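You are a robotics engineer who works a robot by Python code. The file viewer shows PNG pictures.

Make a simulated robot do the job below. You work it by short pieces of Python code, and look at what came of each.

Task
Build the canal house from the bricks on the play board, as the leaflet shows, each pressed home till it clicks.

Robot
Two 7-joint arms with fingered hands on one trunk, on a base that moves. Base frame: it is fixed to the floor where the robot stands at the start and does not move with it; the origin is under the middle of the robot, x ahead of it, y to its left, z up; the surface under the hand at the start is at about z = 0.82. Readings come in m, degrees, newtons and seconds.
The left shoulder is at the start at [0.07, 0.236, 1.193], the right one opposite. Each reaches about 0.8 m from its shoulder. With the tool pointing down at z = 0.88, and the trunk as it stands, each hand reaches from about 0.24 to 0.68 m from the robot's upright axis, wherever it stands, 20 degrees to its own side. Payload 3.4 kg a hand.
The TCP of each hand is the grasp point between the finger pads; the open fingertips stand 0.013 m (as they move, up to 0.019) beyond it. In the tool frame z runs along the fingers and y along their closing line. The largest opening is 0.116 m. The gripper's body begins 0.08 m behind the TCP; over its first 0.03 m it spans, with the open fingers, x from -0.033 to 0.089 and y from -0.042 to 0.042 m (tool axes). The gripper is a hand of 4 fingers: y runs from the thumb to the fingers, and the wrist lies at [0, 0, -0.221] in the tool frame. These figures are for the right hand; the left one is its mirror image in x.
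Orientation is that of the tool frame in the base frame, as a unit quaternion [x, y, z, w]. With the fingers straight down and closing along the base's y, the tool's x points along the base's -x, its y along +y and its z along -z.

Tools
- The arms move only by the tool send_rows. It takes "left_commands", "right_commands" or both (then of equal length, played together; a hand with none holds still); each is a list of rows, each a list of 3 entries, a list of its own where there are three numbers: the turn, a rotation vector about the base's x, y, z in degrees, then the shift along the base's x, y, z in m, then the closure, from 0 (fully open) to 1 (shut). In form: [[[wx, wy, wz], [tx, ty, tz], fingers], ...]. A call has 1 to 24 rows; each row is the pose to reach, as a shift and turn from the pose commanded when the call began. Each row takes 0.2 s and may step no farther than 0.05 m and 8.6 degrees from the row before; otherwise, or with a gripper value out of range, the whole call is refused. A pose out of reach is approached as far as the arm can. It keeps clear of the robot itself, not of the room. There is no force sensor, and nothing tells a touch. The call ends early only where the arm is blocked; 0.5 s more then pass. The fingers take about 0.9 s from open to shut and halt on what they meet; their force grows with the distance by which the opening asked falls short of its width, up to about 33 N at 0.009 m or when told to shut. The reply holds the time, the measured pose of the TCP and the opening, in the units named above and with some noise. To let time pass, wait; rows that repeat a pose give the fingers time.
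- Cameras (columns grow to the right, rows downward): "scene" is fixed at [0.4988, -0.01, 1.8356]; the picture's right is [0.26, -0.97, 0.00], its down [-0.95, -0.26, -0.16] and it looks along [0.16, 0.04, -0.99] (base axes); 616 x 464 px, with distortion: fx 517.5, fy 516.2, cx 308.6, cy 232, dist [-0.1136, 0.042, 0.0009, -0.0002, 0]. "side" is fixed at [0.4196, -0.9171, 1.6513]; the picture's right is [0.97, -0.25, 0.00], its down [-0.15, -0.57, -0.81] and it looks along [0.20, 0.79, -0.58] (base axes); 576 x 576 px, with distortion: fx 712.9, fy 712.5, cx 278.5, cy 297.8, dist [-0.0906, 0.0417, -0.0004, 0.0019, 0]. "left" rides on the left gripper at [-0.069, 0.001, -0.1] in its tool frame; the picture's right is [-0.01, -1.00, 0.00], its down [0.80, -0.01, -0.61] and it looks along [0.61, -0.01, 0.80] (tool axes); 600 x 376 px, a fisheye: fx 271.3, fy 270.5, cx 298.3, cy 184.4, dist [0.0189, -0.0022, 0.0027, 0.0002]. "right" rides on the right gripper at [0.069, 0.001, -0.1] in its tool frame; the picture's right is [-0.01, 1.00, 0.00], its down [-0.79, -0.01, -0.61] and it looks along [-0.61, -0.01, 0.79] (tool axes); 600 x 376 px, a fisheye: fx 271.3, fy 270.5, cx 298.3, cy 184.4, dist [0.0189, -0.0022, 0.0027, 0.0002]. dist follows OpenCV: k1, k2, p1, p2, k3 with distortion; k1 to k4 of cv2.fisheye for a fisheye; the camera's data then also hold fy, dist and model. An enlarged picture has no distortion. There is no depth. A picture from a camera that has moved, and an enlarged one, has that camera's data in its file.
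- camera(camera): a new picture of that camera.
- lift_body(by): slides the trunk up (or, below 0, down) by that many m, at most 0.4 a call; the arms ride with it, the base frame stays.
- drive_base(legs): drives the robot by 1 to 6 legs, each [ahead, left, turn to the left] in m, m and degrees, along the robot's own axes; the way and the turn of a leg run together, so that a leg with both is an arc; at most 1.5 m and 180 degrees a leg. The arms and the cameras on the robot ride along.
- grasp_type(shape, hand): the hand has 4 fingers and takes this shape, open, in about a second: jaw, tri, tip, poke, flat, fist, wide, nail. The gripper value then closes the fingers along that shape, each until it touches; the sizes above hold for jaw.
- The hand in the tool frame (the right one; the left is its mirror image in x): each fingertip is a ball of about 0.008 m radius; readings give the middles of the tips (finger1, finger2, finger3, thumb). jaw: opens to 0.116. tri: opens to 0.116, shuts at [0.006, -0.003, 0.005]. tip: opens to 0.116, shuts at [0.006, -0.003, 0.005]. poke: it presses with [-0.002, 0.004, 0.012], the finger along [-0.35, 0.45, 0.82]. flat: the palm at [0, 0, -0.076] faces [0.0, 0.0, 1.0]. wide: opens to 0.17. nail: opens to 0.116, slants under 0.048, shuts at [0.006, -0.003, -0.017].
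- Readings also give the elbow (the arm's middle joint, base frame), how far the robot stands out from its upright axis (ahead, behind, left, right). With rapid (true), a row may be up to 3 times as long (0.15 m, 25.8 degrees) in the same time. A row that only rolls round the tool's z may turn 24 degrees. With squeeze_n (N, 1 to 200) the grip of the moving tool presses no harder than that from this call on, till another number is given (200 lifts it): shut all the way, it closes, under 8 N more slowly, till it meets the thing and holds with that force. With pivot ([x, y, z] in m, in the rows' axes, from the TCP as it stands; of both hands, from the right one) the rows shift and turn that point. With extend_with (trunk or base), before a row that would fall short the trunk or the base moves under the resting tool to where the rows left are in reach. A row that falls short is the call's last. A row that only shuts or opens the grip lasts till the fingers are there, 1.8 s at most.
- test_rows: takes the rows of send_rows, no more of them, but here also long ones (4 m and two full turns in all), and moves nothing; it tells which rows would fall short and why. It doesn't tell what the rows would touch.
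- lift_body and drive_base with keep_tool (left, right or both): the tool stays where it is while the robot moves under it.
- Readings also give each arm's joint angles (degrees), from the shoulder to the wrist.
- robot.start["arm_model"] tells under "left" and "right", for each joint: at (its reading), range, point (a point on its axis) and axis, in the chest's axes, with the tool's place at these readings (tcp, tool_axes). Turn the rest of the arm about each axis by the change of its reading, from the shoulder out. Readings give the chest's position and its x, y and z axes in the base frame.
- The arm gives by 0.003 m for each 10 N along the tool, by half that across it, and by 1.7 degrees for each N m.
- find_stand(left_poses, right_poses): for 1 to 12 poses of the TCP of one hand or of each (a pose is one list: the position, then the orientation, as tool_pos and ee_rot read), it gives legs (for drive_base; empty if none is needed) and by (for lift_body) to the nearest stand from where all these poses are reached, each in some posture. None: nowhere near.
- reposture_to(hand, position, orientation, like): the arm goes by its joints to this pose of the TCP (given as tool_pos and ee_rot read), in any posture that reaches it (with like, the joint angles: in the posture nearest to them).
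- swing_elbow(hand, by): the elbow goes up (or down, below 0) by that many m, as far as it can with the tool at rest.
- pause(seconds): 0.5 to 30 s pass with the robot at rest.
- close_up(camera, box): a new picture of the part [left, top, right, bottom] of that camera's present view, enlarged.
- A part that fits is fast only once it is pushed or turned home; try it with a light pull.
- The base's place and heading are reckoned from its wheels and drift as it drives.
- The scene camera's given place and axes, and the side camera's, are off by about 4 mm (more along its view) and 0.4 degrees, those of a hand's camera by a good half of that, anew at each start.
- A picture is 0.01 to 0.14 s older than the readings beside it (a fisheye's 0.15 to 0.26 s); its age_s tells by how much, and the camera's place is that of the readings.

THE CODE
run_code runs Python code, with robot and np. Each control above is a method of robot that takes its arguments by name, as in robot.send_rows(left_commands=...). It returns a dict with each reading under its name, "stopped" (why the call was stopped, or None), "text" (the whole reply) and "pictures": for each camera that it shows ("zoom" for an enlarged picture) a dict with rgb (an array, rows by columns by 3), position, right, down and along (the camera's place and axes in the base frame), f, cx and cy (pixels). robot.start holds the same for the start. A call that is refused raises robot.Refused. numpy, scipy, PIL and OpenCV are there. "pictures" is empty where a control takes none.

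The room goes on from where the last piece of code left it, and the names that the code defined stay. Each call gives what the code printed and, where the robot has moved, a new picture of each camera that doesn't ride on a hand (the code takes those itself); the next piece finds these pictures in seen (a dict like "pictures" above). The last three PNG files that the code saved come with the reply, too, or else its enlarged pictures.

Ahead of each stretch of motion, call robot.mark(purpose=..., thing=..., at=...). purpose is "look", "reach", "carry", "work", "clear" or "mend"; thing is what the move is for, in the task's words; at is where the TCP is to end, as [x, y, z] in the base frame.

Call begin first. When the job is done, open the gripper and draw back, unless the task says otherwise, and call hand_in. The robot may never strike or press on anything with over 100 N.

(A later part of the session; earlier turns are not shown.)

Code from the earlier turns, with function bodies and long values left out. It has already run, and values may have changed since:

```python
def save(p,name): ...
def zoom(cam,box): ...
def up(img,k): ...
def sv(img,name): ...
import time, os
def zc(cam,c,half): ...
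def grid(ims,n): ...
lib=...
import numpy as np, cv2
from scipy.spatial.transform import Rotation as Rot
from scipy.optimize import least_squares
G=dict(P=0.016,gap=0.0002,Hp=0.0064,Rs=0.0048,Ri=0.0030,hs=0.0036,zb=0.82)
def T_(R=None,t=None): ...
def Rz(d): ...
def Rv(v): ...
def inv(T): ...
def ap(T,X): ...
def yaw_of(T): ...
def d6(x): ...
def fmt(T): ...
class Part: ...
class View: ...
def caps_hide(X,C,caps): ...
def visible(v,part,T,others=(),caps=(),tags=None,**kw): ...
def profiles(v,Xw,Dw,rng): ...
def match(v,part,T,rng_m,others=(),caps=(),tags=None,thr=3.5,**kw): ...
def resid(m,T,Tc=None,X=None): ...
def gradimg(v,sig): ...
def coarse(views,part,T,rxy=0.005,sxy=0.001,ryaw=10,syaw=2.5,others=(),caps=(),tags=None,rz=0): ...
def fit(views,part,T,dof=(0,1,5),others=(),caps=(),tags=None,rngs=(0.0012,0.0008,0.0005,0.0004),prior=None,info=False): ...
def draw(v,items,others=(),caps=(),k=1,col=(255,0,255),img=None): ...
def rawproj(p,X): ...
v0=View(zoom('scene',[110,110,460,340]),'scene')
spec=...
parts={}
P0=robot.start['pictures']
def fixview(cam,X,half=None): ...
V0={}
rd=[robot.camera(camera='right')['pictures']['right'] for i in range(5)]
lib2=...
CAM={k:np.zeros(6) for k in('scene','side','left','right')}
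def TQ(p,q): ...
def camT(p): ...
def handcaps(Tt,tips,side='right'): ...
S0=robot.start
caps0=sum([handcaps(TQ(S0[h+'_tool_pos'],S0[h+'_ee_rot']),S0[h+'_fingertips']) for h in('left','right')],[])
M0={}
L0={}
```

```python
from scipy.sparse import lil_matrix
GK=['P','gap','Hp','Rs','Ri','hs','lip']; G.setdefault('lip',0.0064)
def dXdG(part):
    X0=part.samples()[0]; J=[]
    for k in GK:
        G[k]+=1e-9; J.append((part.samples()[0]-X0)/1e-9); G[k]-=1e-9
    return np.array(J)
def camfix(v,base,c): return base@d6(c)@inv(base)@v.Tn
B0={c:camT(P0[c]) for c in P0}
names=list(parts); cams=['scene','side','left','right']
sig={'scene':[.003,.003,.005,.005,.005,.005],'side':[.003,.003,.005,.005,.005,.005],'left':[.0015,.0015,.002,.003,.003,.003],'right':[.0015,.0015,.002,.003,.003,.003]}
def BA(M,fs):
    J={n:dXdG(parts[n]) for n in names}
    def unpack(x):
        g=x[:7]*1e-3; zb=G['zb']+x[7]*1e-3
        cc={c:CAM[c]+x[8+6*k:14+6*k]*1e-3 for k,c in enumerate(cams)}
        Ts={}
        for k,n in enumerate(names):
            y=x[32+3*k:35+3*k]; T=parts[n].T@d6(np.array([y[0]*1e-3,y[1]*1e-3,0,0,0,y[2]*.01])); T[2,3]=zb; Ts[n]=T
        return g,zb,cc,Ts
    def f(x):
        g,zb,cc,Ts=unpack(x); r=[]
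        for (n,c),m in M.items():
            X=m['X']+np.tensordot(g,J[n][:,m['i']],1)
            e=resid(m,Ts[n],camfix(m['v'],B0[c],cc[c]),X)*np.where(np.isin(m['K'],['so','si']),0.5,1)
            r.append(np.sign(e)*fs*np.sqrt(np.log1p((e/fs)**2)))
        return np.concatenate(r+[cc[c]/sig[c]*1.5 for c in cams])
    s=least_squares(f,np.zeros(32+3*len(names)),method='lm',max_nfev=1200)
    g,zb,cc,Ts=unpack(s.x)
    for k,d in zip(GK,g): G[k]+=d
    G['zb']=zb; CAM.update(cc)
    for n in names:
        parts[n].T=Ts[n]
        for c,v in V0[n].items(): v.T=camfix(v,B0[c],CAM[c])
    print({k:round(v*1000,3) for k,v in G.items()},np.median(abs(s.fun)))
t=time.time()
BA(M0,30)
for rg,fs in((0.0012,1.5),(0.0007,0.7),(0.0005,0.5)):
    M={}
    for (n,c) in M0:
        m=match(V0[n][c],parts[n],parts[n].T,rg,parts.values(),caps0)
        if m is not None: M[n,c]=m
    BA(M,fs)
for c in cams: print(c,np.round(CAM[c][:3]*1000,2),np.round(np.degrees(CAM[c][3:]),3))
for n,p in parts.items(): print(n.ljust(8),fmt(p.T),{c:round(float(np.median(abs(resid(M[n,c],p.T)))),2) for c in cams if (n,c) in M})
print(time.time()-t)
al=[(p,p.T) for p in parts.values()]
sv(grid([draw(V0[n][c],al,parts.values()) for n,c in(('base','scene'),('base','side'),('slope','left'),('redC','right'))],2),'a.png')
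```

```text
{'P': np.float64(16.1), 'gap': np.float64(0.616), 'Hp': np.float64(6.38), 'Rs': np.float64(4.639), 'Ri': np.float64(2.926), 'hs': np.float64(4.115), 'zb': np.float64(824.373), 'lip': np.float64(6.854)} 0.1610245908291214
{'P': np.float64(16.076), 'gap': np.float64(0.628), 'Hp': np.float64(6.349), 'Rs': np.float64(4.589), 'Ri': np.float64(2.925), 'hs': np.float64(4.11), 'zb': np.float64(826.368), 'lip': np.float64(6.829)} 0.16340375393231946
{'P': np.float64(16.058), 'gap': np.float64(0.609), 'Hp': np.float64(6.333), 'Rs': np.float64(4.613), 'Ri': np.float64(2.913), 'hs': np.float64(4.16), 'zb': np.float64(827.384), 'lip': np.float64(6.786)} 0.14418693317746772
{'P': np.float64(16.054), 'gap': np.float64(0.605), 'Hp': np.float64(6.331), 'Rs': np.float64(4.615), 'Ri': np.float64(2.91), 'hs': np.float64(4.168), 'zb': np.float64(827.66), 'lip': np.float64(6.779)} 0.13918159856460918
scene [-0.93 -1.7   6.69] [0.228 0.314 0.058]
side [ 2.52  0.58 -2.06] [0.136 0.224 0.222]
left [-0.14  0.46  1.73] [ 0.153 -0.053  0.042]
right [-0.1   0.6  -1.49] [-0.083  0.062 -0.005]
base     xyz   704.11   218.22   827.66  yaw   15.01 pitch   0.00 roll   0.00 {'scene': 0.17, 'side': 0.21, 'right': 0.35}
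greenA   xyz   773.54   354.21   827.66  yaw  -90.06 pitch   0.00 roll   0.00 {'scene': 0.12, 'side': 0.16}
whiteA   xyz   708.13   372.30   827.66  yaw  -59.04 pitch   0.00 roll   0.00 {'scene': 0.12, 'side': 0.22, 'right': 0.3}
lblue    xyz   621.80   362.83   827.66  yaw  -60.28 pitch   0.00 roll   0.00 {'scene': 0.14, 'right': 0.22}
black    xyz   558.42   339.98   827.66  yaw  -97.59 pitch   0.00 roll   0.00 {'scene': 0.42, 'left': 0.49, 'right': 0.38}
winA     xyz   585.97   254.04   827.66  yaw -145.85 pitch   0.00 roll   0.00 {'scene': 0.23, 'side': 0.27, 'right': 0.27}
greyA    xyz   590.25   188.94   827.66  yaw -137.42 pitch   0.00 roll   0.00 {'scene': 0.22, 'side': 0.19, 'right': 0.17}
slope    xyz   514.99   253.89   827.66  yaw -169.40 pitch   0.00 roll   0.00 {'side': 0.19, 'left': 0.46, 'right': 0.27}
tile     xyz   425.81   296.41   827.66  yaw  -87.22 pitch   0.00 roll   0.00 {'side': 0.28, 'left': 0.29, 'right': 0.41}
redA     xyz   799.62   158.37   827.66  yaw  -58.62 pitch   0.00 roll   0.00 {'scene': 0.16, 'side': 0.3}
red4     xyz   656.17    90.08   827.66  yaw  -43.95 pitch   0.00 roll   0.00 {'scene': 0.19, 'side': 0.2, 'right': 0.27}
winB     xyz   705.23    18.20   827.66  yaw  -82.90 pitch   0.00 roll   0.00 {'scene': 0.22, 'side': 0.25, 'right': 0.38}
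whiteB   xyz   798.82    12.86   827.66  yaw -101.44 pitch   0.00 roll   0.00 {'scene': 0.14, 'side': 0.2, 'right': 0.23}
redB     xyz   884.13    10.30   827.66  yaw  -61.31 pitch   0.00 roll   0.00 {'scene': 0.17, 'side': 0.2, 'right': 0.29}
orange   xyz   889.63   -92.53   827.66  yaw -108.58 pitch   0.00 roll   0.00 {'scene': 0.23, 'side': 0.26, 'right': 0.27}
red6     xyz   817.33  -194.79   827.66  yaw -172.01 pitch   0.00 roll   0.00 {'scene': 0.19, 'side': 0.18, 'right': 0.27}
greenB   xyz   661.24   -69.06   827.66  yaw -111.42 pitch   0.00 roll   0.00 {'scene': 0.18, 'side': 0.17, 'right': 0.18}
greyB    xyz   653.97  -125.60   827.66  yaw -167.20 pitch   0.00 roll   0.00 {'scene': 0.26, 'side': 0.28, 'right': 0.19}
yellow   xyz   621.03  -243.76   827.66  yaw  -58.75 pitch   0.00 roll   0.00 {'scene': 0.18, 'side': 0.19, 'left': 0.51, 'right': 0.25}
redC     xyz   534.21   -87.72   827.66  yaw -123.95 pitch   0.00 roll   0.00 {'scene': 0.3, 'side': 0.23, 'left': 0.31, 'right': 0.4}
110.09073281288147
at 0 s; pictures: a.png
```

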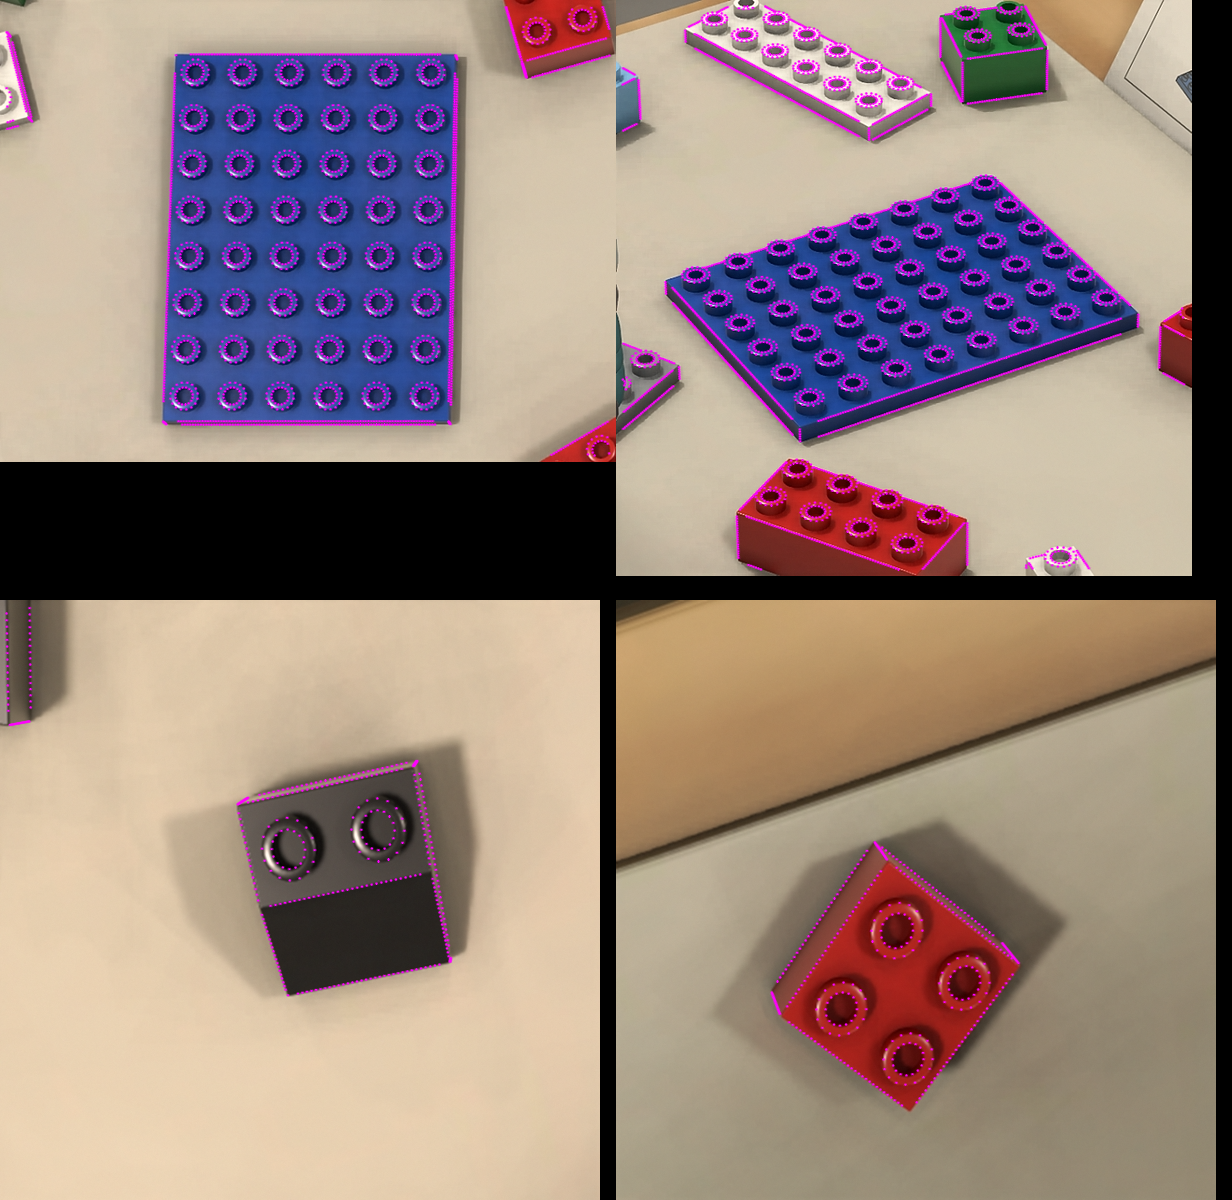

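```python
UV=T_(Rz(15.0))
def uv_(X): return ap(inv(UV),X)
def xy_(X): return ap(UV,X)
def Z(cam,box):
    v=View(zoom(cam,[int(round(b)) for b in box]),cam); v.T=camfix(v,B0[cam],CAM[cam]); return v
za=Z('scene',(150,314,350,464)); zb_=Z('side',(0,300,276,576)); zl=Z('left',(260,70,440,250)); zs=Z('side',(290,115,540,365)); zt=Z('scene',(100,0,460,270))
sv(grid([za.rgb,zb_.rgb,zl.rgb,zs.rgb],2),'a.png'); sv(up(zt.rgb,1.5),'b.png')
sv(up(P0['side']['rgb'],1.6),'c.png')
```

```text
at 0 s; pictures: a.png, b.png, c.png
```

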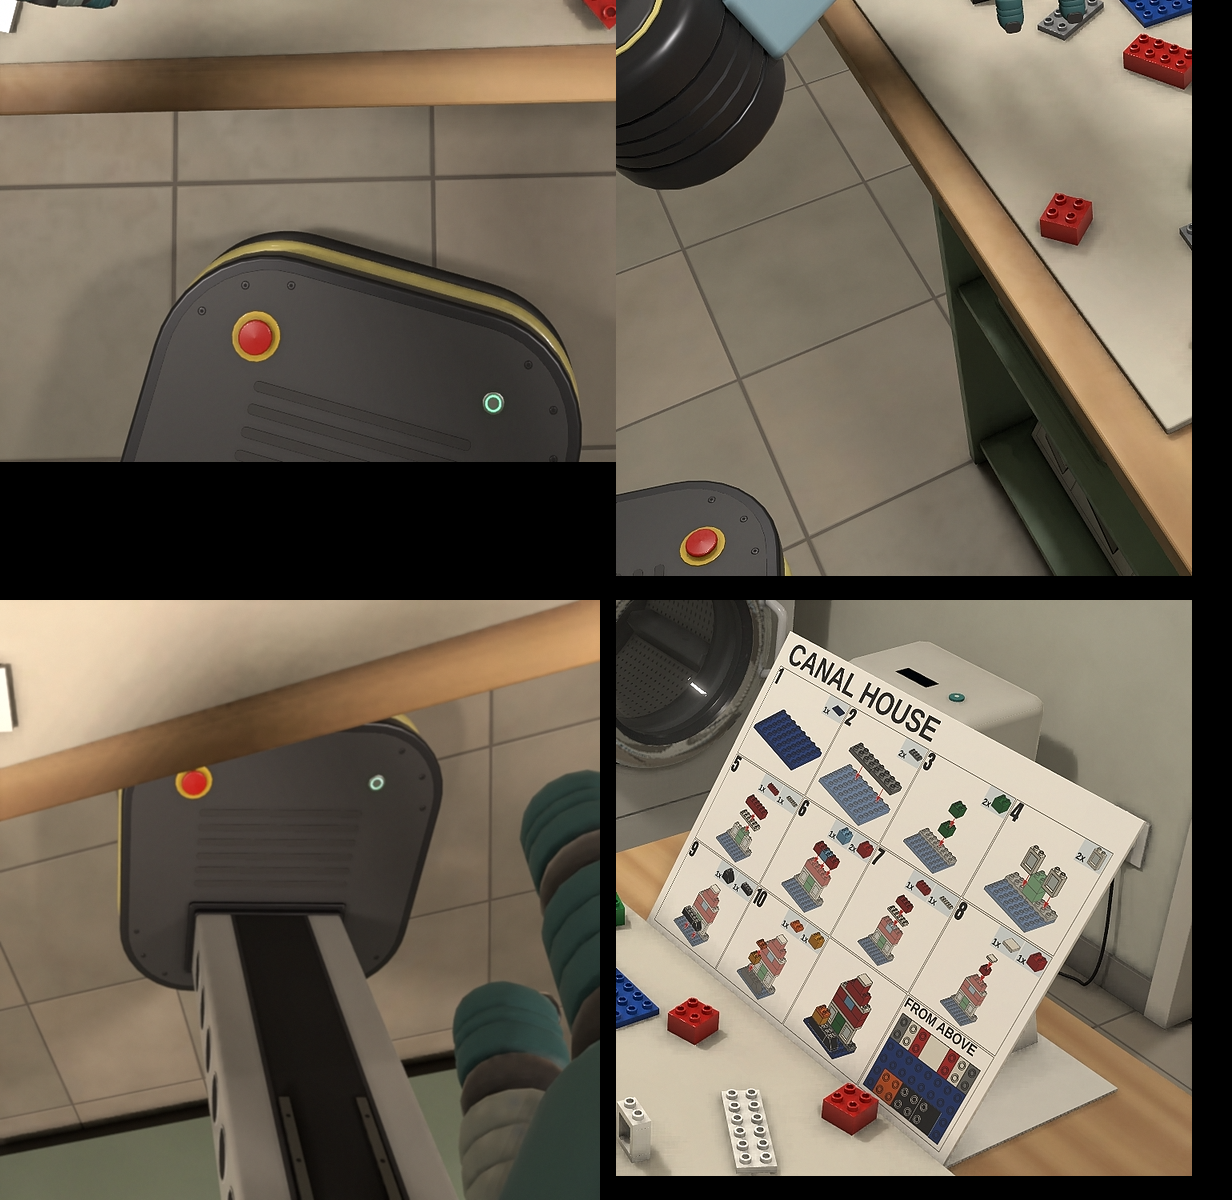

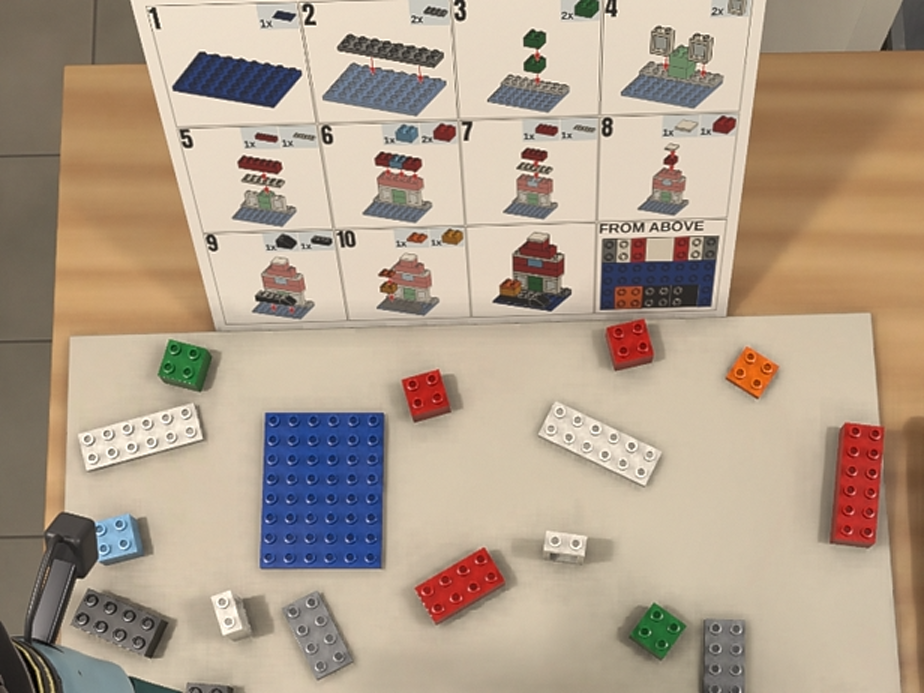

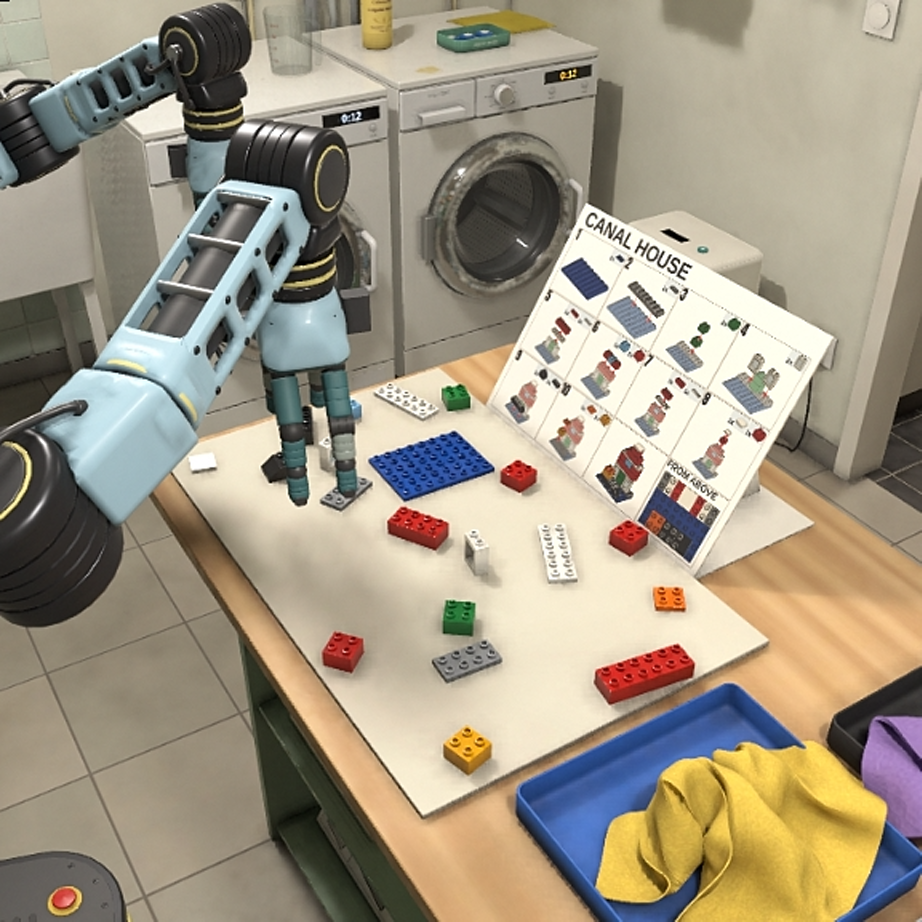

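```python
def tri(obs):
    A=np.zeros((3,3)); b=np.zeros(3)
    for v,uv in obs:
        d=v.ray(uv); d/=np.linalg.norm(d); Pm=np.eye(3)-np.outer(d,d); A+=Pm; b+=Pm@v.T[:3,3]
    return np.linalg.solve(A,b)
btn=tri([(za,(255,338)),(zb_,(702-616,542)),(zl,(193,782-600))]); print('button',btn)
zt_=btn[2]-0.03
for px in[(122,460),(170,305),(215,258),(280,231),(400,252),(520,287),(570,350),(582,420)]:
    print(px,np.round(za.onz(px,zt_)[:2],3),np.round(za.onz(px,zt_-0.12)[:2],3))
print('cab foot',uv_(zb_.onz((975-616,463),0)),uv_(zb_.onz((1085-616,575),0.05)))
print('table edge',uv_(za.onz((10,114),0.822)),uv_(za.onz((600,101),0.822)))
print('leaf bottom',uv_(zt.onz((216/1.5,330/1.5),0.828)),uv_(zt.onz((727/1.5,317/1.5),0.828)))
for a,b in(((148,6),(778-616,666-600)),((750,115),(1083-616,958-600)),((600,118),(986-616,911-600))):
    print('leaf pt',uv_(tri([(zt,np.array(a)/1.5),(zs,b)])))
for n,p in parts.items(): print(n.ljust(7),np.round(uv_(p.T[:3,3])*1000,1),round(yaw_of(p.T)-15,1))
AM=robot.start['arm_model']
def fk(h,q):
    m=AM[h]; T=np.eye(4); pts=[]
    for k in range(7):
        a=np.array(m['axis'][k]); a/=np.linalg.norm(a); p=np.array(m['point'][k]); pts.append(ap(T,p))
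        R=Rv(a*np.radians(q[k]-m['at'][k])); T=T@T_(R,p-R@p)
    U,_,V=np.linalg.svd(np.array(m['tool_axes']).T)
    return T@T_(U@V,m['tcp']),np.array(pts)
def swivel(h,pts):
    s,e,w=pts[1],pts[3],pts[5]; a=(w-s)/np.linalg.norm(w-s); o=np.cross([0,0,1],a); o/=np.linalg.norm(o); u=np.cross(a,o); o*=1 if h=='left' else -1
    return np.degrees(np.arctan2((e-s)@u,(e-s)@o))
def ik(h,Tc,q0,sw=0):
    def f(q):
        T,pts=fk(h,q)
        return np.r_[(T[:3,3]-Tc[:3,3])*1000,np.degrees(Rot.from_matrix(T[:3,:3]@Tc[:3,:3].T).as_rotvec()),0.02*(swivel(h,pts)-sw)]
    s=least_squares(f,q0); return s.x,np.linalg.norm(s.fun[:6])
for h in('left','right'): print(h,swivel(h,fk(h,AM[h]['at'])[1]))
```

```text
button [0.13846067 0.12373364 0.24821553]
(122, 460) [-0.015  0.22 ] [-0.054  0.237]
(170, 305) [0.139 0.217] [0.111 0.234]
(215, 258) [0.194 0.186] [0.171 0.201]
(280, 231) [0.236 0.13 ] [0.217 0.14 ]
(400, 252) [0.248 0.006] [0.229 0.007]
(520, 287) [ 0.246 -0.121] [ 0.227 -0.129]
(570, 350) [ 0.2   -0.185] [ 0.178 -0.198]
(582, 420) [ 0.139 -0.213] [ 0.112 -0.229]
cab foot [0.51638878 0.21264594 0.        ] [ 0.55920331 -0.04140274  0.05      ]
table edge [0.4175261  0.16410323 0.822     ] [ 0.42511258 -0.21692424  0.822     ]
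leaf bottom [0.8727254  0.12037178 0.828     ] [ 0.88432765 -0.3008643   0.828     ]
leaf pt [1.0056054  0.11463956 1.06043905]
leaf pt [ 0.9848772  -0.30079458  0.98194433]
leaf pt [ 0.99042798 -0.19246785  0.96466424]
base    [736.6  28.5 827.7] 0.0
greenA  [838.9 141.9 827.7] -105.1
whiteA  [780.4 176.3 827.7] -74.0
lblue   [694.5 189.5 827.7] -75.3
black   [627.4 183.9 827.7] -112.6
winA    [631.8  93.7 827.7] -160.8
greyA   [619.   29.7 827.7] -152.4
slope   [563.2 112.  827.7] -184.4
tile    [488.  176.1 827.7] -102.2
redA    [813.4 -54.  827.7] -73.6
red4    [657.1 -82.8 827.7] -58.9
winB    [ 685.9 -164.9  827.7] -97.9
whiteB  [ 774.9 -194.3  827.7] -116.4
redB    [ 856.7 -218.9  827.7] -76.3
orange  [ 835.4 -319.6  827.7] -123.6
red6    [ 739.1 -399.7  827.7] -187.0
greenB  [ 620.8 -237.8  827.7] -126.4
greyB   [ 599.2 -290.6  827.7] -182.2
yellow  [ 536.8 -396.2  827.7] -73.8
redC    [ 493.3 -223.   827.7] -139.0
left -13.665055882687074
right -10.484304692026312
at 0 s; pictures: none, as the robot has not moved
```

```python
DOWN=np.array([[-1,0,0],[0,1,0],[0,0,-1.]])
def tool(p,yaw): return T_(Rz(yaw)@DOWN,p)      # yaw 0: left-hand camera toward base +x
def tyaw(T): return np.degrees(np.arctan2(-T[1,0],-T[0,0]))
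def segdist(a,b,c,d):
    s=np.linspace(0,1,60)[:,None]; A=a+s*(b-a); Cc=c+s*(d-c)
    return np.linalg.norm(A[:,None]-Cc[None],axis=2).min()
site=xy_([0.7366,0.0606,0.86])
def evalstand(h,u,v,dl,dz=0,sw=-10,verbose=False):
    Tch=T_(Rz(15+dl),xy_([u,v,1.194+dz])); out=[]
    pts={n:p.T[:3,3]+[0,0,.012] for n,p in parts.items() if n!='base'}
    pts['site']=site; pts['top']=site+[0,0,.15]
    for n,X in pts.items():
        q,e=ik(h,inv(Tch)@tool(X,15 if h=='left' else 195),np.array(AM[h]['at'])*[1,1,1,1,1,.7,0],sw)
        out.append(q)
        if verbose: print(n.ljust(7),np.round(q),round(e,1),np.round(uv_(ap(Tch,fk(h,q)[1][3])),2))
    out=np.array(out); o='right' if h=='left' else 'left'
    po=ap(Tch,fk(o,AM[o]['at'])[1]); tcp=ap(Tch,AM[o]['tcp']); C=B0['side'][:3,3]
    occ=min(segdist(C,site,a,b) for a,b in((po[1],po[3]),(po[3],po[5]),(po[5],tcp)))
    print(h,u,v,dl,'min',np.round(out.min(0)),'max',np.round(out.max(0)),'idle arm to side LOS %.3f'%occ,'idle tcp',np.round(uv_(tcp),2))
for dl,v in((-30,-0.27),(-40,-0.24),(-50,-0.21),(-60,-0.17),(-70,-0.13)): evalstand('left',0.17,v,dl)
for dl,v in((30,0.06),(40,0.03),(50,0.0),(60,-0.04)): evalstand('right',0.17,v,dl)
evalstand('left',0.17,-0.21,-50,verbose=True)
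```

```text
left 0.17 -0.27 -30 min [ -13.   28. -163.   37. -295.  -85.  -98.] max [147. 152.  64. 262. -93. 101. 120.] idle arm to side LOS 0.096 idle tcp [ 0.53 -0.66  1.15]
left 0.17 -0.24 -40 min [  15.   40. -176.   52. -128.  -81.  -93.] max [169. 167.  70. 294.  65. 101.  96.] idle arm to side LOS 0.072 idle tcp [ 0.45 -0.68  1.15]
left 0.17 -0.21 -50 min [ -22.   -0. -177.   69. -294.  -81.  -68.] max [291. 166.  71. 323.  63. 101. 244.] idle arm to side LOS 0.051 idle tcp [ 0.37 -0.7   1.15]
left 0.17 -0.17 -60 min [ -10.  -13. -183.   74. -296. -101.  -54.] max [292. 163.  97. 317.  62.  85. 264.] idle arm to side LOS 0.070 idle tcp [ 0.29 -0.68  1.15]
left 0.17 -0.13 -70 min [ -28.   -9. -165.   77. -296. -101.  -46.] max [294. 203. 167. 315.  64.  85. 273.] idle arm to side LOS 0.152 idle tcp [ 0.2  -0.66  1.15]
right 0.17 0.06 30 min [ -12.   19. -187.   32. -115.  -81.  -93.] max [181. 147.  62. 270.  67. 101.  76.] idle arm to side LOS 0.580 idle tcp [0.47 0.49 1.14]
right 0.17 0.03 40 min [-178.   16. -154.   51. -117.  -81.  -86.] max [293. 142. 177. 305.  65. 101.  77.] idle arm to side LOS 0.632 idle tcp [0.39 0.51 1.14]
right 0.17 0.0 50 min [ -21.   -2. -225.   62. -292.  -80.  -84.] max [302. 148.  57. 301.  66. 101. 249.] idle arm to side LOS 0.684 idle tcp [0.3  0.51 1.14]
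right 0.17 -0.04 60 min [  -2.  -17. -174.   67. -298.  -80.  -87.] max [308. 151.  53. 310.  72. 276. 287.] idle arm to side LOS 0.696 idle tcp [0.21 0.48 1.14]
greenA  [ 151.  110.   35.  323. -104.  -79.   78.] 0.0 [0.54 0.11 1.11]
whiteA  [ 129.  120.   57.  310. -105.  -80.   77.] 0.0 [0.48 0.14 1.11]
lblue   [ 118.  137.   67.  291. -108.  -80.   77.] 0.0 [0.39 0.15 1.1 ]
black   [ 114.  151.   71.  278. -110.  -81.   77.] 0.0 [0.33 0.14 1.1 ]
winA    [ 115.  150.   64.  263. -113.  -80.   94.] 0.0 [0.33 0.14 1.1 ]
greyA   [ 115.  149.   57.  253. -117.  -80.  107.] 0.0 [0.34 0.14 1.1 ]
slope   [ 112.  166.   67.  256. -116.  -80.   85.] 0.0 [0.26 0.11 1.1 ]
tile    [ 291.   -0. -104.  260. -294.   80.  244.] 0.0 [0.21 0.07 1.1 ]
redA    [ 137.  116. -141.   91. -109.   84.  -55.] 0.0 [0.55 0.1  1.1 ]
red4    [128. 126.  39. 253.  63.  80. -47.] 0.0 [0.46 0.14 1.1 ]
winB    [ 133.  117. -149.  123. -116.   85.  -23.] 0.0 [0.54 0.1  1.1 ]
whiteB  [ 168.  109. -177.  101. -110.   84.  -31.] 0.0 [0.6  0.05 1.1 ]
redB    [  32.   68.  -37.   74. -107.   83.  -42.] 0.0 [ 0.64 -0.01  1.11]
orange  [  54.   58.  -60.   69. -107.   83.  -32.] 0.0 [ 0.65 -0.08  1.11]
red6    [  59.   52.  -69.   83. -108.   83.  -11.] 0.0 [ 0.65 -0.11  1.1 ]
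greenB  [ -22.   71.   -0.  131. -118.   85.   -2.] 0.0 [0.59 0.06 1.1 ]
greyB   [  20.   71.  -43.  128. -117.   85.    9.] 0.0 [0.62 0.01 1.1 ]
yellow  [  60.   51.  -83.  118. -114.   85.   27.] 0.0 [ 0.65 -0.12  1.1 ]
redC    [ -16.   78.  -25.  151. -132.   82.   25.] 0.0 [0.6  0.06 1.12]
site    [ 114.  137. -115.  104. -109.   87.  -68.] 0.0 [0.45 0.15 1.11]
top     [ 98. 133. -86. 108. -92. 101. -65.] 0.0 [0.45 0.16 1.17]
left 0.17 -0.21 -50 min [ -22.   -0. -177.   69. -294.  -81.  -68.] max [291. 166.  71. 323.  63. 101. 244.] idle arm to side LOS 0.051 idle tcp [ 0.37 -0.7   1.15]
at 0 s; pictures: none, as the robot has not moved
```

```python
def ik(h,Tc,q0,sw=0):
    rg=np.array(AM[h]['range']); lo,hi=rg[:,0].copy(),rg[:,1].copy(); lo[6],hi[6]=-400,400; lo[5]=0
    def f(q):
        T,pts=fk(h,q)
        return np.r_[(T[:3,3]-Tc[:3,3])*200,np.degrees(Rot.from_matrix(T[:3,:3]@Tc[:3,:3].T).as_rotvec()),0.05*(swivel(h,pts)-sw),0.003*(q[0]-80)]
    s=least_squares(f,np.clip(q0,lo+.1,hi-.1),bounds=(lo,hi)); return s.x,np.linalg.norm(s.fun[:6])
evalstand('left',0.17,-0.24,-40,verbose=True)
evalstand('right',0.17,0.03,40,verbose=True)
```

```text
greenA  [ 122.   95. -147.   55.  -78.   68.  -92.] 0.7 [0.55 0.1  1.17]
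whiteA  [ 131.  118. -129.   68. -106.   82.  -93.] 0.0 [0.48 0.14 1.11]
lblue   [ 117.  135. -116.   88. -109.   84.  -91.] 0.0 [0.39 0.16 1.1 ]
black   [ 108.  147. -113.  103. -108.   81.  -90.] 0.0 [0.33 0.16 1.12]
winA    [ 112.  146. -119.  117. -114.   85.  -74.] 0.0 [0.34 0.15 1.1 ]
greyA   [ 112.  144. -124.  127. -117.   85.  -61.] 0.0 [0.34 0.16 1.1 ]
slope   [  76.  147. -116.  125. -100.   56.  -71.] 0.3 [0.32 0.17 1.23]
tile    [  48.  147. -122.  122.  -77.   27.  -94.] 0.5 [0.35 0.14 1.33]
redA    [ -11.   71.    6.   85. -108.   84.  -56.] 0.0 [0.55 0.09 1.1 ]
red4    [ 125.  122. -141.  126. -116.   85.  -37.] 0.0 [0.46 0.14 1.1 ]
winB    [ -19.   70.    4.  118. -114.   85.  -25.] 0.0 [0.54 0.1  1.1 ]
whiteB  [  27.   69.  -37.   95. -109.   84.  -33.] 0.0 [0.59 0.04 1.1 ]
redB    [  55.   58.  -60.   66. -106.   82.  -46.] 0.0 [ 0.62 -0.03  1.11]
orange  [  65.   45.  -71.   60. -106.   82.  -37.] 0.0 [ 0.63 -0.1   1.11]
red6    [  65.   40.  -77.   76. -107.   83.  -15.] 0.0 [ 0.63 -0.12  1.11]
greenB  [  16.   72.  -38.  126. -116.   84.   -4.] 0.0 [0.57 0.06 1.1 ]
greyB   [  44.   65.  -66.  124. -116.   85.    6.] 0.0 [0.61 0.01 1.1 ]
yellow  [  65.   42.  -87.  114. -113.   85.   23.] 0.0 [ 0.63 -0.11  1.1 ]
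redC    [  27.   73.  -64.  144. -126.   83.   19.] 3.0 [0.58 0.06 1.11]
site    [ 122.  124. -124.  100. -108.   86.  -68.] 0.0 [0.45 0.15 1.11]
top     [100. 119. -89. 104. -93. 101. -65.] 0.0 [0.45 0.16 1.18]
left 0.17 -0.24 -40 min [ -19.   40. -147.   55. -126.   27.  -94.] max [131. 147.   6. 144. -77. 101.  23.] idle arm to side LOS 0.072 idle tcp [ 0.45 -0.68  1.15]
greenA  [  68.   37.  -74.   51. -105.   81.  -38.] 0.0 [ 0.63 -0.08  1.12]
whiteA  [  66.   39.  -75.   66. -106.   82.  -24.] 0.0 [ 0.63 -0.09  1.11]
lblue   [  64.   43.  -78.   87. -108.   84.   -7.] 0.0 [ 0.63 -0.11  1.1 ]
black   [  63.   45.  -80.  102. -111.   84.    6.] 0.0 [ 0.63 -0.12  1.1 ]
winA    [  47.   62.  -67.  116. -113.   85.    1.] 0.0 [ 0.61 -0.21  1.1 ]
greyA   [  18.   72.  -40.  126. -116.   85.   -3.] 0.0 [ 0.58 -0.27  1.1 ]
slope   [  54.   58.  -79.  125. -116.   85.   16.] 0.0 [ 0.62 -0.18  1.1 ]
tile    [  66.   40.  -92.  121. -115.   85.   33.] 0.0 [ 0.63 -0.09  1.1 ]
redA    [  26.   69.  -33.   85. -108.   83.  -43.] 0.0 [ 0.59 -0.25  1.1 ]
red4    [ 126.  109. -147.  126. -112.   78.  -25.] 0.1 [ 0.51 -0.34  1.13]
winB    [ 124.  123. -137.  119. -114.   85.  -46.] 0.0 [ 0.45 -0.36  1.1 ]
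whiteB  [ 140.  113. -147.   95. -109.   83.  -58.] 0.0 [ 0.51 -0.33  1.11]
redB    [   2.   72.   -3.   67. -106.   82.  -72.] 0.0 [ 0.56 -0.29  1.11]
orange  [ 129.   99. -147.   63.  -86.   71.  -84.] 0.5 [ 0.54 -0.32  1.16]
red6    [ 122.  126. -121.   77. -107.   83.  -92.] 0.0 [ 0.44 -0.36  1.11]
greenB  [ 112.  144. -125.  127. -117.   85.  -60.] 0.0 [ 0.35 -0.37  1.1 ]
greyB   [  98.  147. -118.  125. -110.   75.  -68.] 0.1 [ 0.32 -0.37  1.15]
yellow  [  63.  147. -117.  115.  -84.   43.  -90.] 0.4 [ 0.33 -0.37  1.28]
redC    [  72.  147. -124.  144. -117.   53.  -49.] 3.7 [ 0.32 -0.37  1.25]
site    [  47.   64.  -57.  100. -108.   86.  -19.] 0.0 [ 0.61 -0.22  1.11]
top     [ 76.  69. -67. 103. -93. 101. -16.] 0.0 [ 0.62 -0.22  1.18]
right 0.17 0.03 40 min [   2.   37. -147.   51. -117.   43.  -92.] max [140. 147.  -3. 144. -84. 101.  33.] idle arm to side LOS 0.632 idle tcp [0.39 0.51 1.14]
at 0 s; pictures: none, as the robot has not moved
```

```python
tgt=xy_([0.225,0.04,0]); a=Rz(-8)@tgt/0.9968
robot.mark(purpose='reach',thing='bricks on the play board',at=list(map(float,ap(T_(Rz(16),tgt),S0['left_tool_pos']))))
R_=robot.drive_base(legs=[[float(a[0]),float(a[1]),16.0]])
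print(R_['text']); print(tgt)
```

```text
time: 2.4
left_tool_pos: [0.614, 0.4529, 1.1379]
left_ee_rot: [-0.143, 0.99, 0.0, -0.002]
left_opening: 0.1159
left_shape: jaw
left_fingertips: [[-0.0191, 0.0665, 0.0057], [0.0199, 0.0665, 0.0051], [0.0181, -0.0659, 0.0049], [-0.0188, -0.0659, 0.0044]]
left_joint angles: [97.1, 45.2, -69.4, 91.8, -83.6, 115.3, -41.1]
left_elbow: [0.3629, 0.5711, 1.2281]
right_tool_pos: [0.7459, 0.0962, 1.1438]
right_ee_rot: [-0.143, 0.99, -0.002, -0.001]
right_opening: 0.1159
right_shape: jaw
right_fingertips: [[0.0192, 0.0662, 0.0054], [-0.0188, 0.0665, 0.0055], [-0.0189, -0.0665, 0.0051], [0.0186, -0.0659, 0.0052]]
right_joint angles: [100.3, 31.7, -73.3, 81.0, -84.3, 113.1, 141.8]
right_elbow: [0.6109, -0.1519, 1.2464]
trunk travel left (down, up): [-0.7, 0.24]
robot x, y, heading: [0.2108, 0.1021, 16.5]
stands out: [0.58, 0.263, 0.485, 0.429]
chest position: [0.2173, 0.1031, 1.194]
chest axes: [[0.9595, 0.2818, -0.0042], [-0.2818, 0.9595, -0.0006], [0.0038, 0.0018, 1.0]]
[0.20698055 0.09687132 0.        ]
at 2 s; pictures: scene, side
```

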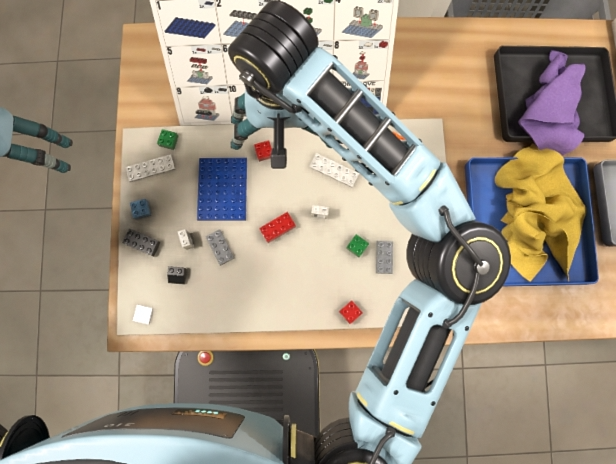

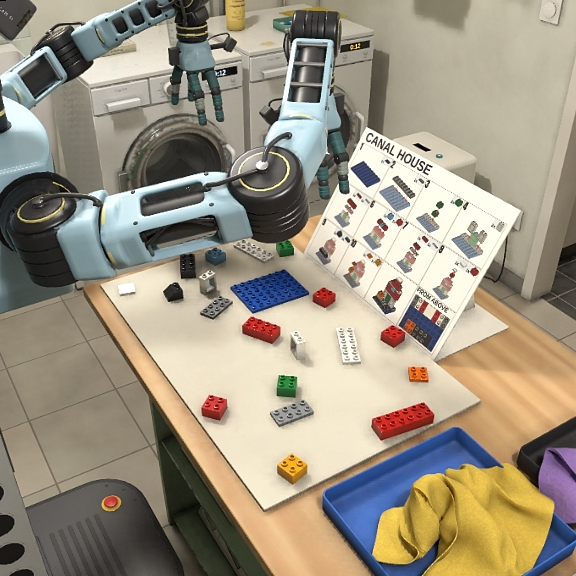

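```python
for i in range(3):
    a=robot.camera(camera='right'); p=a['pictures']['right']; z=robot.close_up(camera='right',box=[250,100,350,200]); q=z['pictures']['zoom']
    print(a['taken'],a['text'],p['position'],p['along'],p['right'],'|',q['position'],q['along'],q['f'],q['cx'],q['cy'],q['rgb'].shape); time.sleep(0.5)
for b in ([250,100,350,200],[250,100,410,200],[200,50,400,250],[280,160,310,190],[400,200,463,263]):
    q=zoom('right',b); print(b,q['rgb'].shape,q['f'],q['cx'],q['cy'],np.round(camT(p)[:3,:3].T@camT(q)[:3,:3],4).tolist())
for h in('left','right'):
    for S,pp in((S0,P0[h]),(R_,robot.camera(camera=h)['pictures'][h])):
        print(h,fmt(inv(TQ(S[h+'_tool_pos'],S[h+'_ee_rot']))@camT(pp)))
print(R_['left_tool_pos'],R_['left_ee_rot'],R_['left_joint angles'])
sv(np.vstack([up(robot.camera(camera=h)['pictures'][h]['rgb'],1.5) for h in('left','right')]),'a.png')
```

```text
taken [0.68   0.0784 1.2433] [ 0.5803  0.1643 -0.7976] [-2.725e-01  9.622e-01 -2.000e-04] | [0.68   0.0784 1.2433] [ 0.5803  0.1643 -0.7976] 1560.0 289.3 508.5 (600, 600, 3)
 taken [0.68   0.0784 1.2433] [ 0.5803  0.1643 -0.7976] [-2.725e-01  9.622e-01 -2.000e-04] | [0.68   0.0784 1.2433] [ 0.5803  0.1643 -0.7976] 1560.0 289.3 508.5 (600, 600, 3)
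 taken [0.68   0.0784 1.2433] [ 0.5803  0.1643 -0.7976] [-2.725e-01  9.622e-01 -2.000e-04] | [0.68   0.0784 1.2433] [ 0.5803  0.1643 -0.7976] 1560.0 289.3 508.5 (600, 600, 3)
[250, 100, 350, 200] (600, 600, 3) 1560.0 289.3 508.5 [[1.0, -0.0, 0.0], [-0.0, 1.0, 0.0], [0.0, 0.0, 1.0]]
[250, 100, 410, 200] (600, 600, 3) 944.2 175.0 432.1 [[1.0, -0.0, 0.0], [-0.0, 1.0, 0.0], [0.0, 0.0, 1.0]]
[200, 50, 400, 250] (600, 600, 3) 713.8 294.3 410.0 [[1.0, -0.0, 0.0], [-0.0, 1.0, 0.0], [0.0, 0.0, 1.0]]
[280, 160, 310, 190] (600, 600, 3) 2238.3 327.0 378.1 [[1.0, -0.0, 0.0], [-0.0, 1.0, 0.0], [0.0, 0.0, 1.0]]
[400, 200, 463, 263] (600, 600, 3) 1887.1 -741.8 -78.5 [[1.0, -0.0, 0.0], [-0.0, 1.0, 0.0], [0.0, 0.0, 1.0]]
left xyz   -69.10     0.70   -99.54  yaw  -90.55 pitch   0.05 roll -37.36
left xyz   -70.50     0.41  -100.58  yaw  -90.39 pitch   0.02 roll -37.31
right xyz    68.10     0.70  -100.16  yaw   90.51 pitch  -0.16 roll -37.41
right xyz    68.50     1.21   -99.33  yaw   90.62 pitch   0.20 roll -37.24
[0.614, 0.4529, 1.1379] [-0.143, 0.99, 0.0, -0.002] [97.1, 45.2, -69.4, 91.8, -83.6, 115.3, -41.1]
at 2 s; pictures: a.png
```

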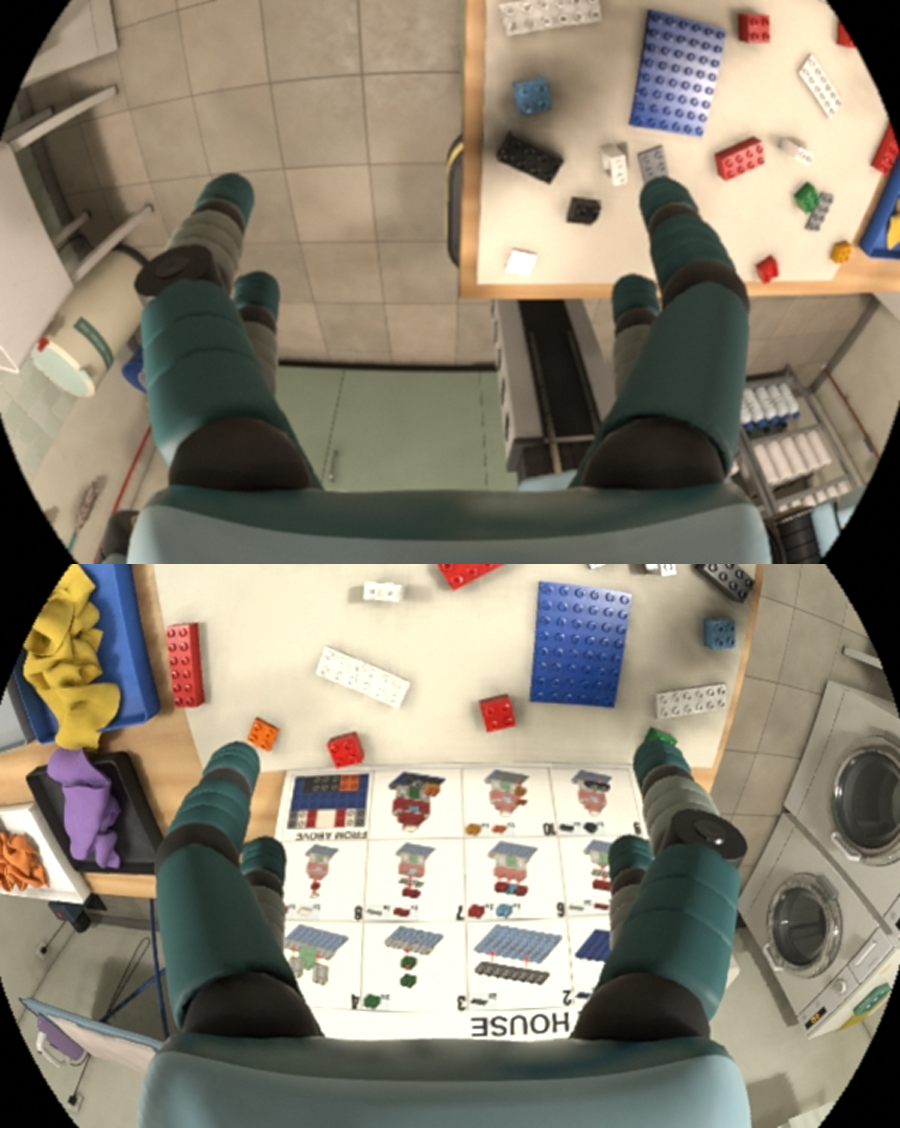

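```python
lib3=r'''
SIZE={'scene':(616,464),'side':(576,576),'left':(600,376),'right':(600,376)}
def rawpic(cam): return robot.camera(camera=cam)['pictures'][cam]
def look(cam,X,half,raw=None):
    """enlarged view about world point X, half-size in m"""
    p=raw if raw is not None else (P0[cam] if cam in('scene','side') else rawpic(cam))
    Tn=camT(p); Tc=Tn@d6(CAM[cam]); Xn=ap(Tn@inv(Tc),X)
    c=rawproj(p,Xn)[0]; hp=half*p['f']/np.linalg.norm(X-Tc[:3,3]); W,H=SIZE[cam]
    hx=hp*(4/3 if cam=='scene' else 1)
    b=[max(0,c[0]-hx),max(0,c[1]-hp),min(W,c[0]+hx),min(H,c[1]+hp)]
    if b[2]-b[0]<10 or b[3]-b[1]<10: return None
    v=View(zoom(cam,[int(round(x)) for x in b]),cam); v.T=v.Tn@d6(CAM[cam]); return v
def campose(ms,T0,fs=0.5):
    def f(x):
        Tc=T0@d6(x*1e-3); return np.concatenate([resid(m,m['T'],Tc)*np.where(np.isin(m['K'],['so','si']),0.5,1) for m in ms])
    s=least_squares(f,np.zeros(6),loss='cauchy',f_scale=fs); return T0@d6(s.x*1e-3),np.median(abs(s.fun))
'''
open('lib3.py','w').write(lib3); exec(lib3)
caps1=sum([handcaps(TQ(R_[h+'_tool_pos'],R_[h+'_ee_rot']),R_[h+'_fingertips']) for h in('left','right')],[])
V1={}; M1={}; TC1={}
for h,ns in(('left',['base','whiteA','lblue','black','winA','slope','tile','red4','redA']),('right',['base','redA','whiteB','redB','red6','lblue','whiteA','winB','orange'])):
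    raw=rawpic(h); ms=[]
    for n in ns:
        p=parts[n]; v=look(h,p.T[:3,3]+[0,0,.01],max(0.048,0.011*p.nx),raw); V1[n,h]=v
        T=coarse([v],p,p.T,rxy=0.007,ryaw=0,others=parts.values(),caps=caps1)
        T,st,m=fit([v],p,T,others=parts.values(),caps=caps1,info=True); m=m[0]; m['T']=p.T; ms.append(m)
        print(h,n,np.round((T[:3,3]-p.T[:3,3])*1000,1),round(yaw_of(T)-yaw_of(p.T),2),st)
    Tc,e=campose(ms,v.T,30)
    for rg in(0.001,0.0005):
        ms=[]
        for n in ns:
            V1[n,h].T=Tc; m=match(V1[n,h],parts[n],parts[n].T,rg,parts.values(),caps1); m['T']=parts[n].T; ms.append(m); M1[n,h]=m
        Tc,e=campose(ms,Tc)
    TC1[h]=Tc; Tr=camT(raw)@d6(CAM[h])
    print(h,e,'reported - seen',np.round((Tr[:3,3]-Tc[:3,3])*1000,2),np.round(np.degrees(Rot.from_matrix(Tr[:3,:3]@Tc[:3,:3].T).as_rotvec()),3))
sv(grid([draw(V1['base',h],al,parts.values()) for h in('left','right')],2),'a.png')
```

```text
left base [4.3 9.5 0. ] 0.32 {'n': 2244, 'nvis': 2313, 'med': 0.5680658878986337}
left whiteA [3.5 8.4 0. ] 0.29 {'n': 732, 'nvis': 748, 'med': 0.33947203785031965}
left lblue [3.9 7.6 0. ] 0.42 {'n': 314, 'nvis': 325, 'med': 0.34896488832048295}
left black [4.6 7.5 0. ] 0.14 {'n': 487, 'nvis': 548, 'med': 0.5036617598835734}
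left winA [4.8 8.  0. ] 0.41 {'n': 236, 'nvis': 248, 'med': 0.27299062931814}
left slope [5.3 7.9 0. ] 0.64 {'n': 243, 'nvis': 264, 'med': 0.5108505712056406}
left tile [5.6 7.3 0. ] 0.36 {'n': 134, 'nvis': 138, 'med': 0.180275369322571}
left red4 [-5.8 -1.9  0. ] 0.19 {'n': 209, 'nvis': 539, 'med': 0.5612170905481708}
left redA [2.4 9.  0. ] 0.57 {'n': 191, 'nvis': 317, 'med': 0.6816548072020563}
left 0.31062389575803484 reported - seen [ 3.6   7.9  -2.77] [-0.063  0.052  0.292]
right base [1.7 8.  0. ] 0.29 {'n': 2359, 'nvis': 2379, 'med': 0.46973080741017037}
right redA [1.6 8.9 0. ] 0.24 {'n': 307, 'nvis': 307, 'med': 0.34273132091038794}
right whiteB [-0.7 -6.1  0. ] 0.33 {'n': 526, 'nvis': 747, 'med': 0.1660907344394614}
right redB [ 1.9 10.   0. ] 0.4 {'n': 321, 'nvis': 325, 'med': 0.3897618009985118}
right red6 [ 5.8 -5.2  0. ] 0.41 {'n': 348, 'nvis': 762, 'med': 0.34630266126873943}
right lblue [1.2 7.2 0. ] 0.42 {'n': 295, 'nvis': 323, 'med': 0.26943119021270256}
right whiteA [0.9 7.3 0. ] 0.24 {'n': 723, 'nvis': 747, 'med': 0.2016276272561483}
right winB [2.8 8.8 0. ] 0.28 {'n': 231, 'nvis': 248, 'med': 0.28766199910020707}
right orange [-2.5 -4.5  0. ] 0.52 {'n': 72, 'nvis': 220, 'med': 0.20264264518018035}
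right 0.4804434102155507 reported - seen [12.17 20.73  6.52] [-1.755  1.523 -0.04 ]
at 2 s; pictures: a.png
```

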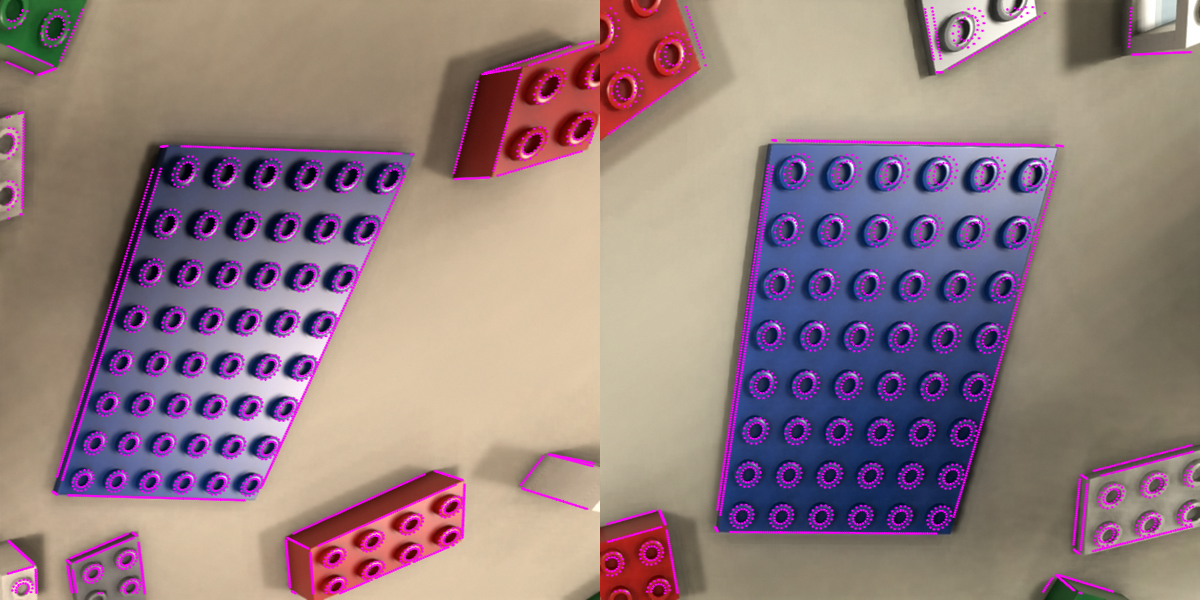

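```python
c0=np.array([0.7,0.2,0]); ODO=T_(None,c0+[0.003,0.0085,0])@T_(Rz(0.3))@T_(None,-c0)   # old frame -> present frame
for h in('left','right'):
    ns=[n for n,hh in V1 if hh==h and not(n in('orange','whiteB','winB') and False)]
    Tc=inv(ODO)@V1[ns[0],h].Tn@d6(CAM[h])
    for rg in(0.0025,0.0015,0.001,0.0005):
        ms=[]
        for n in ns:
            V1[n,h].T=Tc; m=match(V1[n,h],parts[n],parts[n].T,rg,parts.values(),[(ap(inv(ODO),c),r) for c,r in caps1]); m['T']=parts[n].T; ms.append(m); M1[n,h]=m
        Tc,e=campose(ms,Tc,rg*1000)
    TC1[h]=Tc; Tr=V1[ns[0],h].Tn@d6(CAM[h])
    print(h,e,'reported - seen',np.round((Tr[:3,3]-Tc[:3,3])*1000,2),np.round(np.degrees(Rot.from_matrix(Tr[:3,:3]@Tc[:3,:3].T).as_rotvec()),3))
# camera poses seen in the (16.054 mm) model frame; now align this frame to the present readings with scale 16/16.054
seen_={('left',0):B0['left']@d6(CAM['left']),('right',0):B0['right']@d6(CAM['right']),('left',1):TC1['left'],('right',1):TC1['right']}
rep_={('left',0):B0['left'],('right',0):B0['right'],('left',1):V1['base','left'].Tn,('right',1):V1['base','right'].Tn}
def ldiff(A,B): D=inv(A)@B; return np.r_[D[:3,3],Rot.from_matrix(D[:3,:3]).as_rotvec()]
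def solve_al(fixP):
    def un(x):
        s=(0.016/G['P']) if fixP else 1+x[0]*1e-3; A=d6(x[1:7]*1e-3)
        def S(T): T=T.copy(); T[:3,3]=(T[:3,3]-cc0)*s; T=A@T; T[:3,3]+=cc0; return T
        O=T_(None,c0)@d6(np.array([x[7],x[8],0,0,0,x[9]])*1e-3)@T_(None,-c0)
        return s,S,O,{'left':x[10:16]*1e-3,'right':x[16:22]*1e-3}
    def f(x):
        s,S,O,cc=un(x); r=[[x[0]*1e-3]]
        for (h,t),T in seen_.items(): r.append(ldiff((O if t==0 else np.eye(4))@rep_[h,t]@d6(cc[h]),S(T))/np.array([.0004]*3+[.001]*3))
        for h in cc: r.append(cc[h]/sig[h])
        for c in('scene','side'): r.append(ldiff(O@B0[c],S(B0[c]@d6(CAM[c])))/sig[c])
        r.append(Rot.from_matrix(S(np.eye(4))[:3,:3]).as_rotvec()[:2]/0.0005)
        return np.concatenate(r)
    s_=least_squares(f,np.zeros(22)); s,S,O,cc=un(s_.x)
    print('P',s*G['P']*1000,'zb',S(parts['base'].T)[2,3],'chi2',2*s_.cost,{h:np.round(np.r_[cc[h][:3]*1000,np.degrees(cc[h][3:])],2) for h in cc},np.round(s_.x[7:10],2)); return s,S,O,cc
cc0=np.array([0.68,0.1,0.828])
solve_al(False); res_al=solve_al(True)
```

```text
left 0.31902140280587754 reported - seen [ 3.61  7.81 -2.71] [-0.051  0.054  0.295]
right 0.1611270903087105 reported - seen [ 3.82  8.62 -1.65] [-0.016  0.163  0.324]
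P 16.05158732116521 zb 0.8265047322124192 chi2 48.6768957016585 {'left': array([-0.35,  0.81,  1.87,  0.14, -0.04,  0.06]), 'right': array([-0.42,  0.73, -1.22, -0.12,  0.  , -0.01])} [4.11 8.33 4.44]
P 16.0 zb 0.8279220035755933 chi2 49.63556718593284 {'left': array([ 0.39,  0.99,  1.89,  0.14, -0.04,  0.06]), 'right': array([ 0.01,  0.94, -1.14, -0.12,  0.  , -0.02])} [4.74 9.09 4.44]
at 2 s; pictures: none, as the robot has not moved
```

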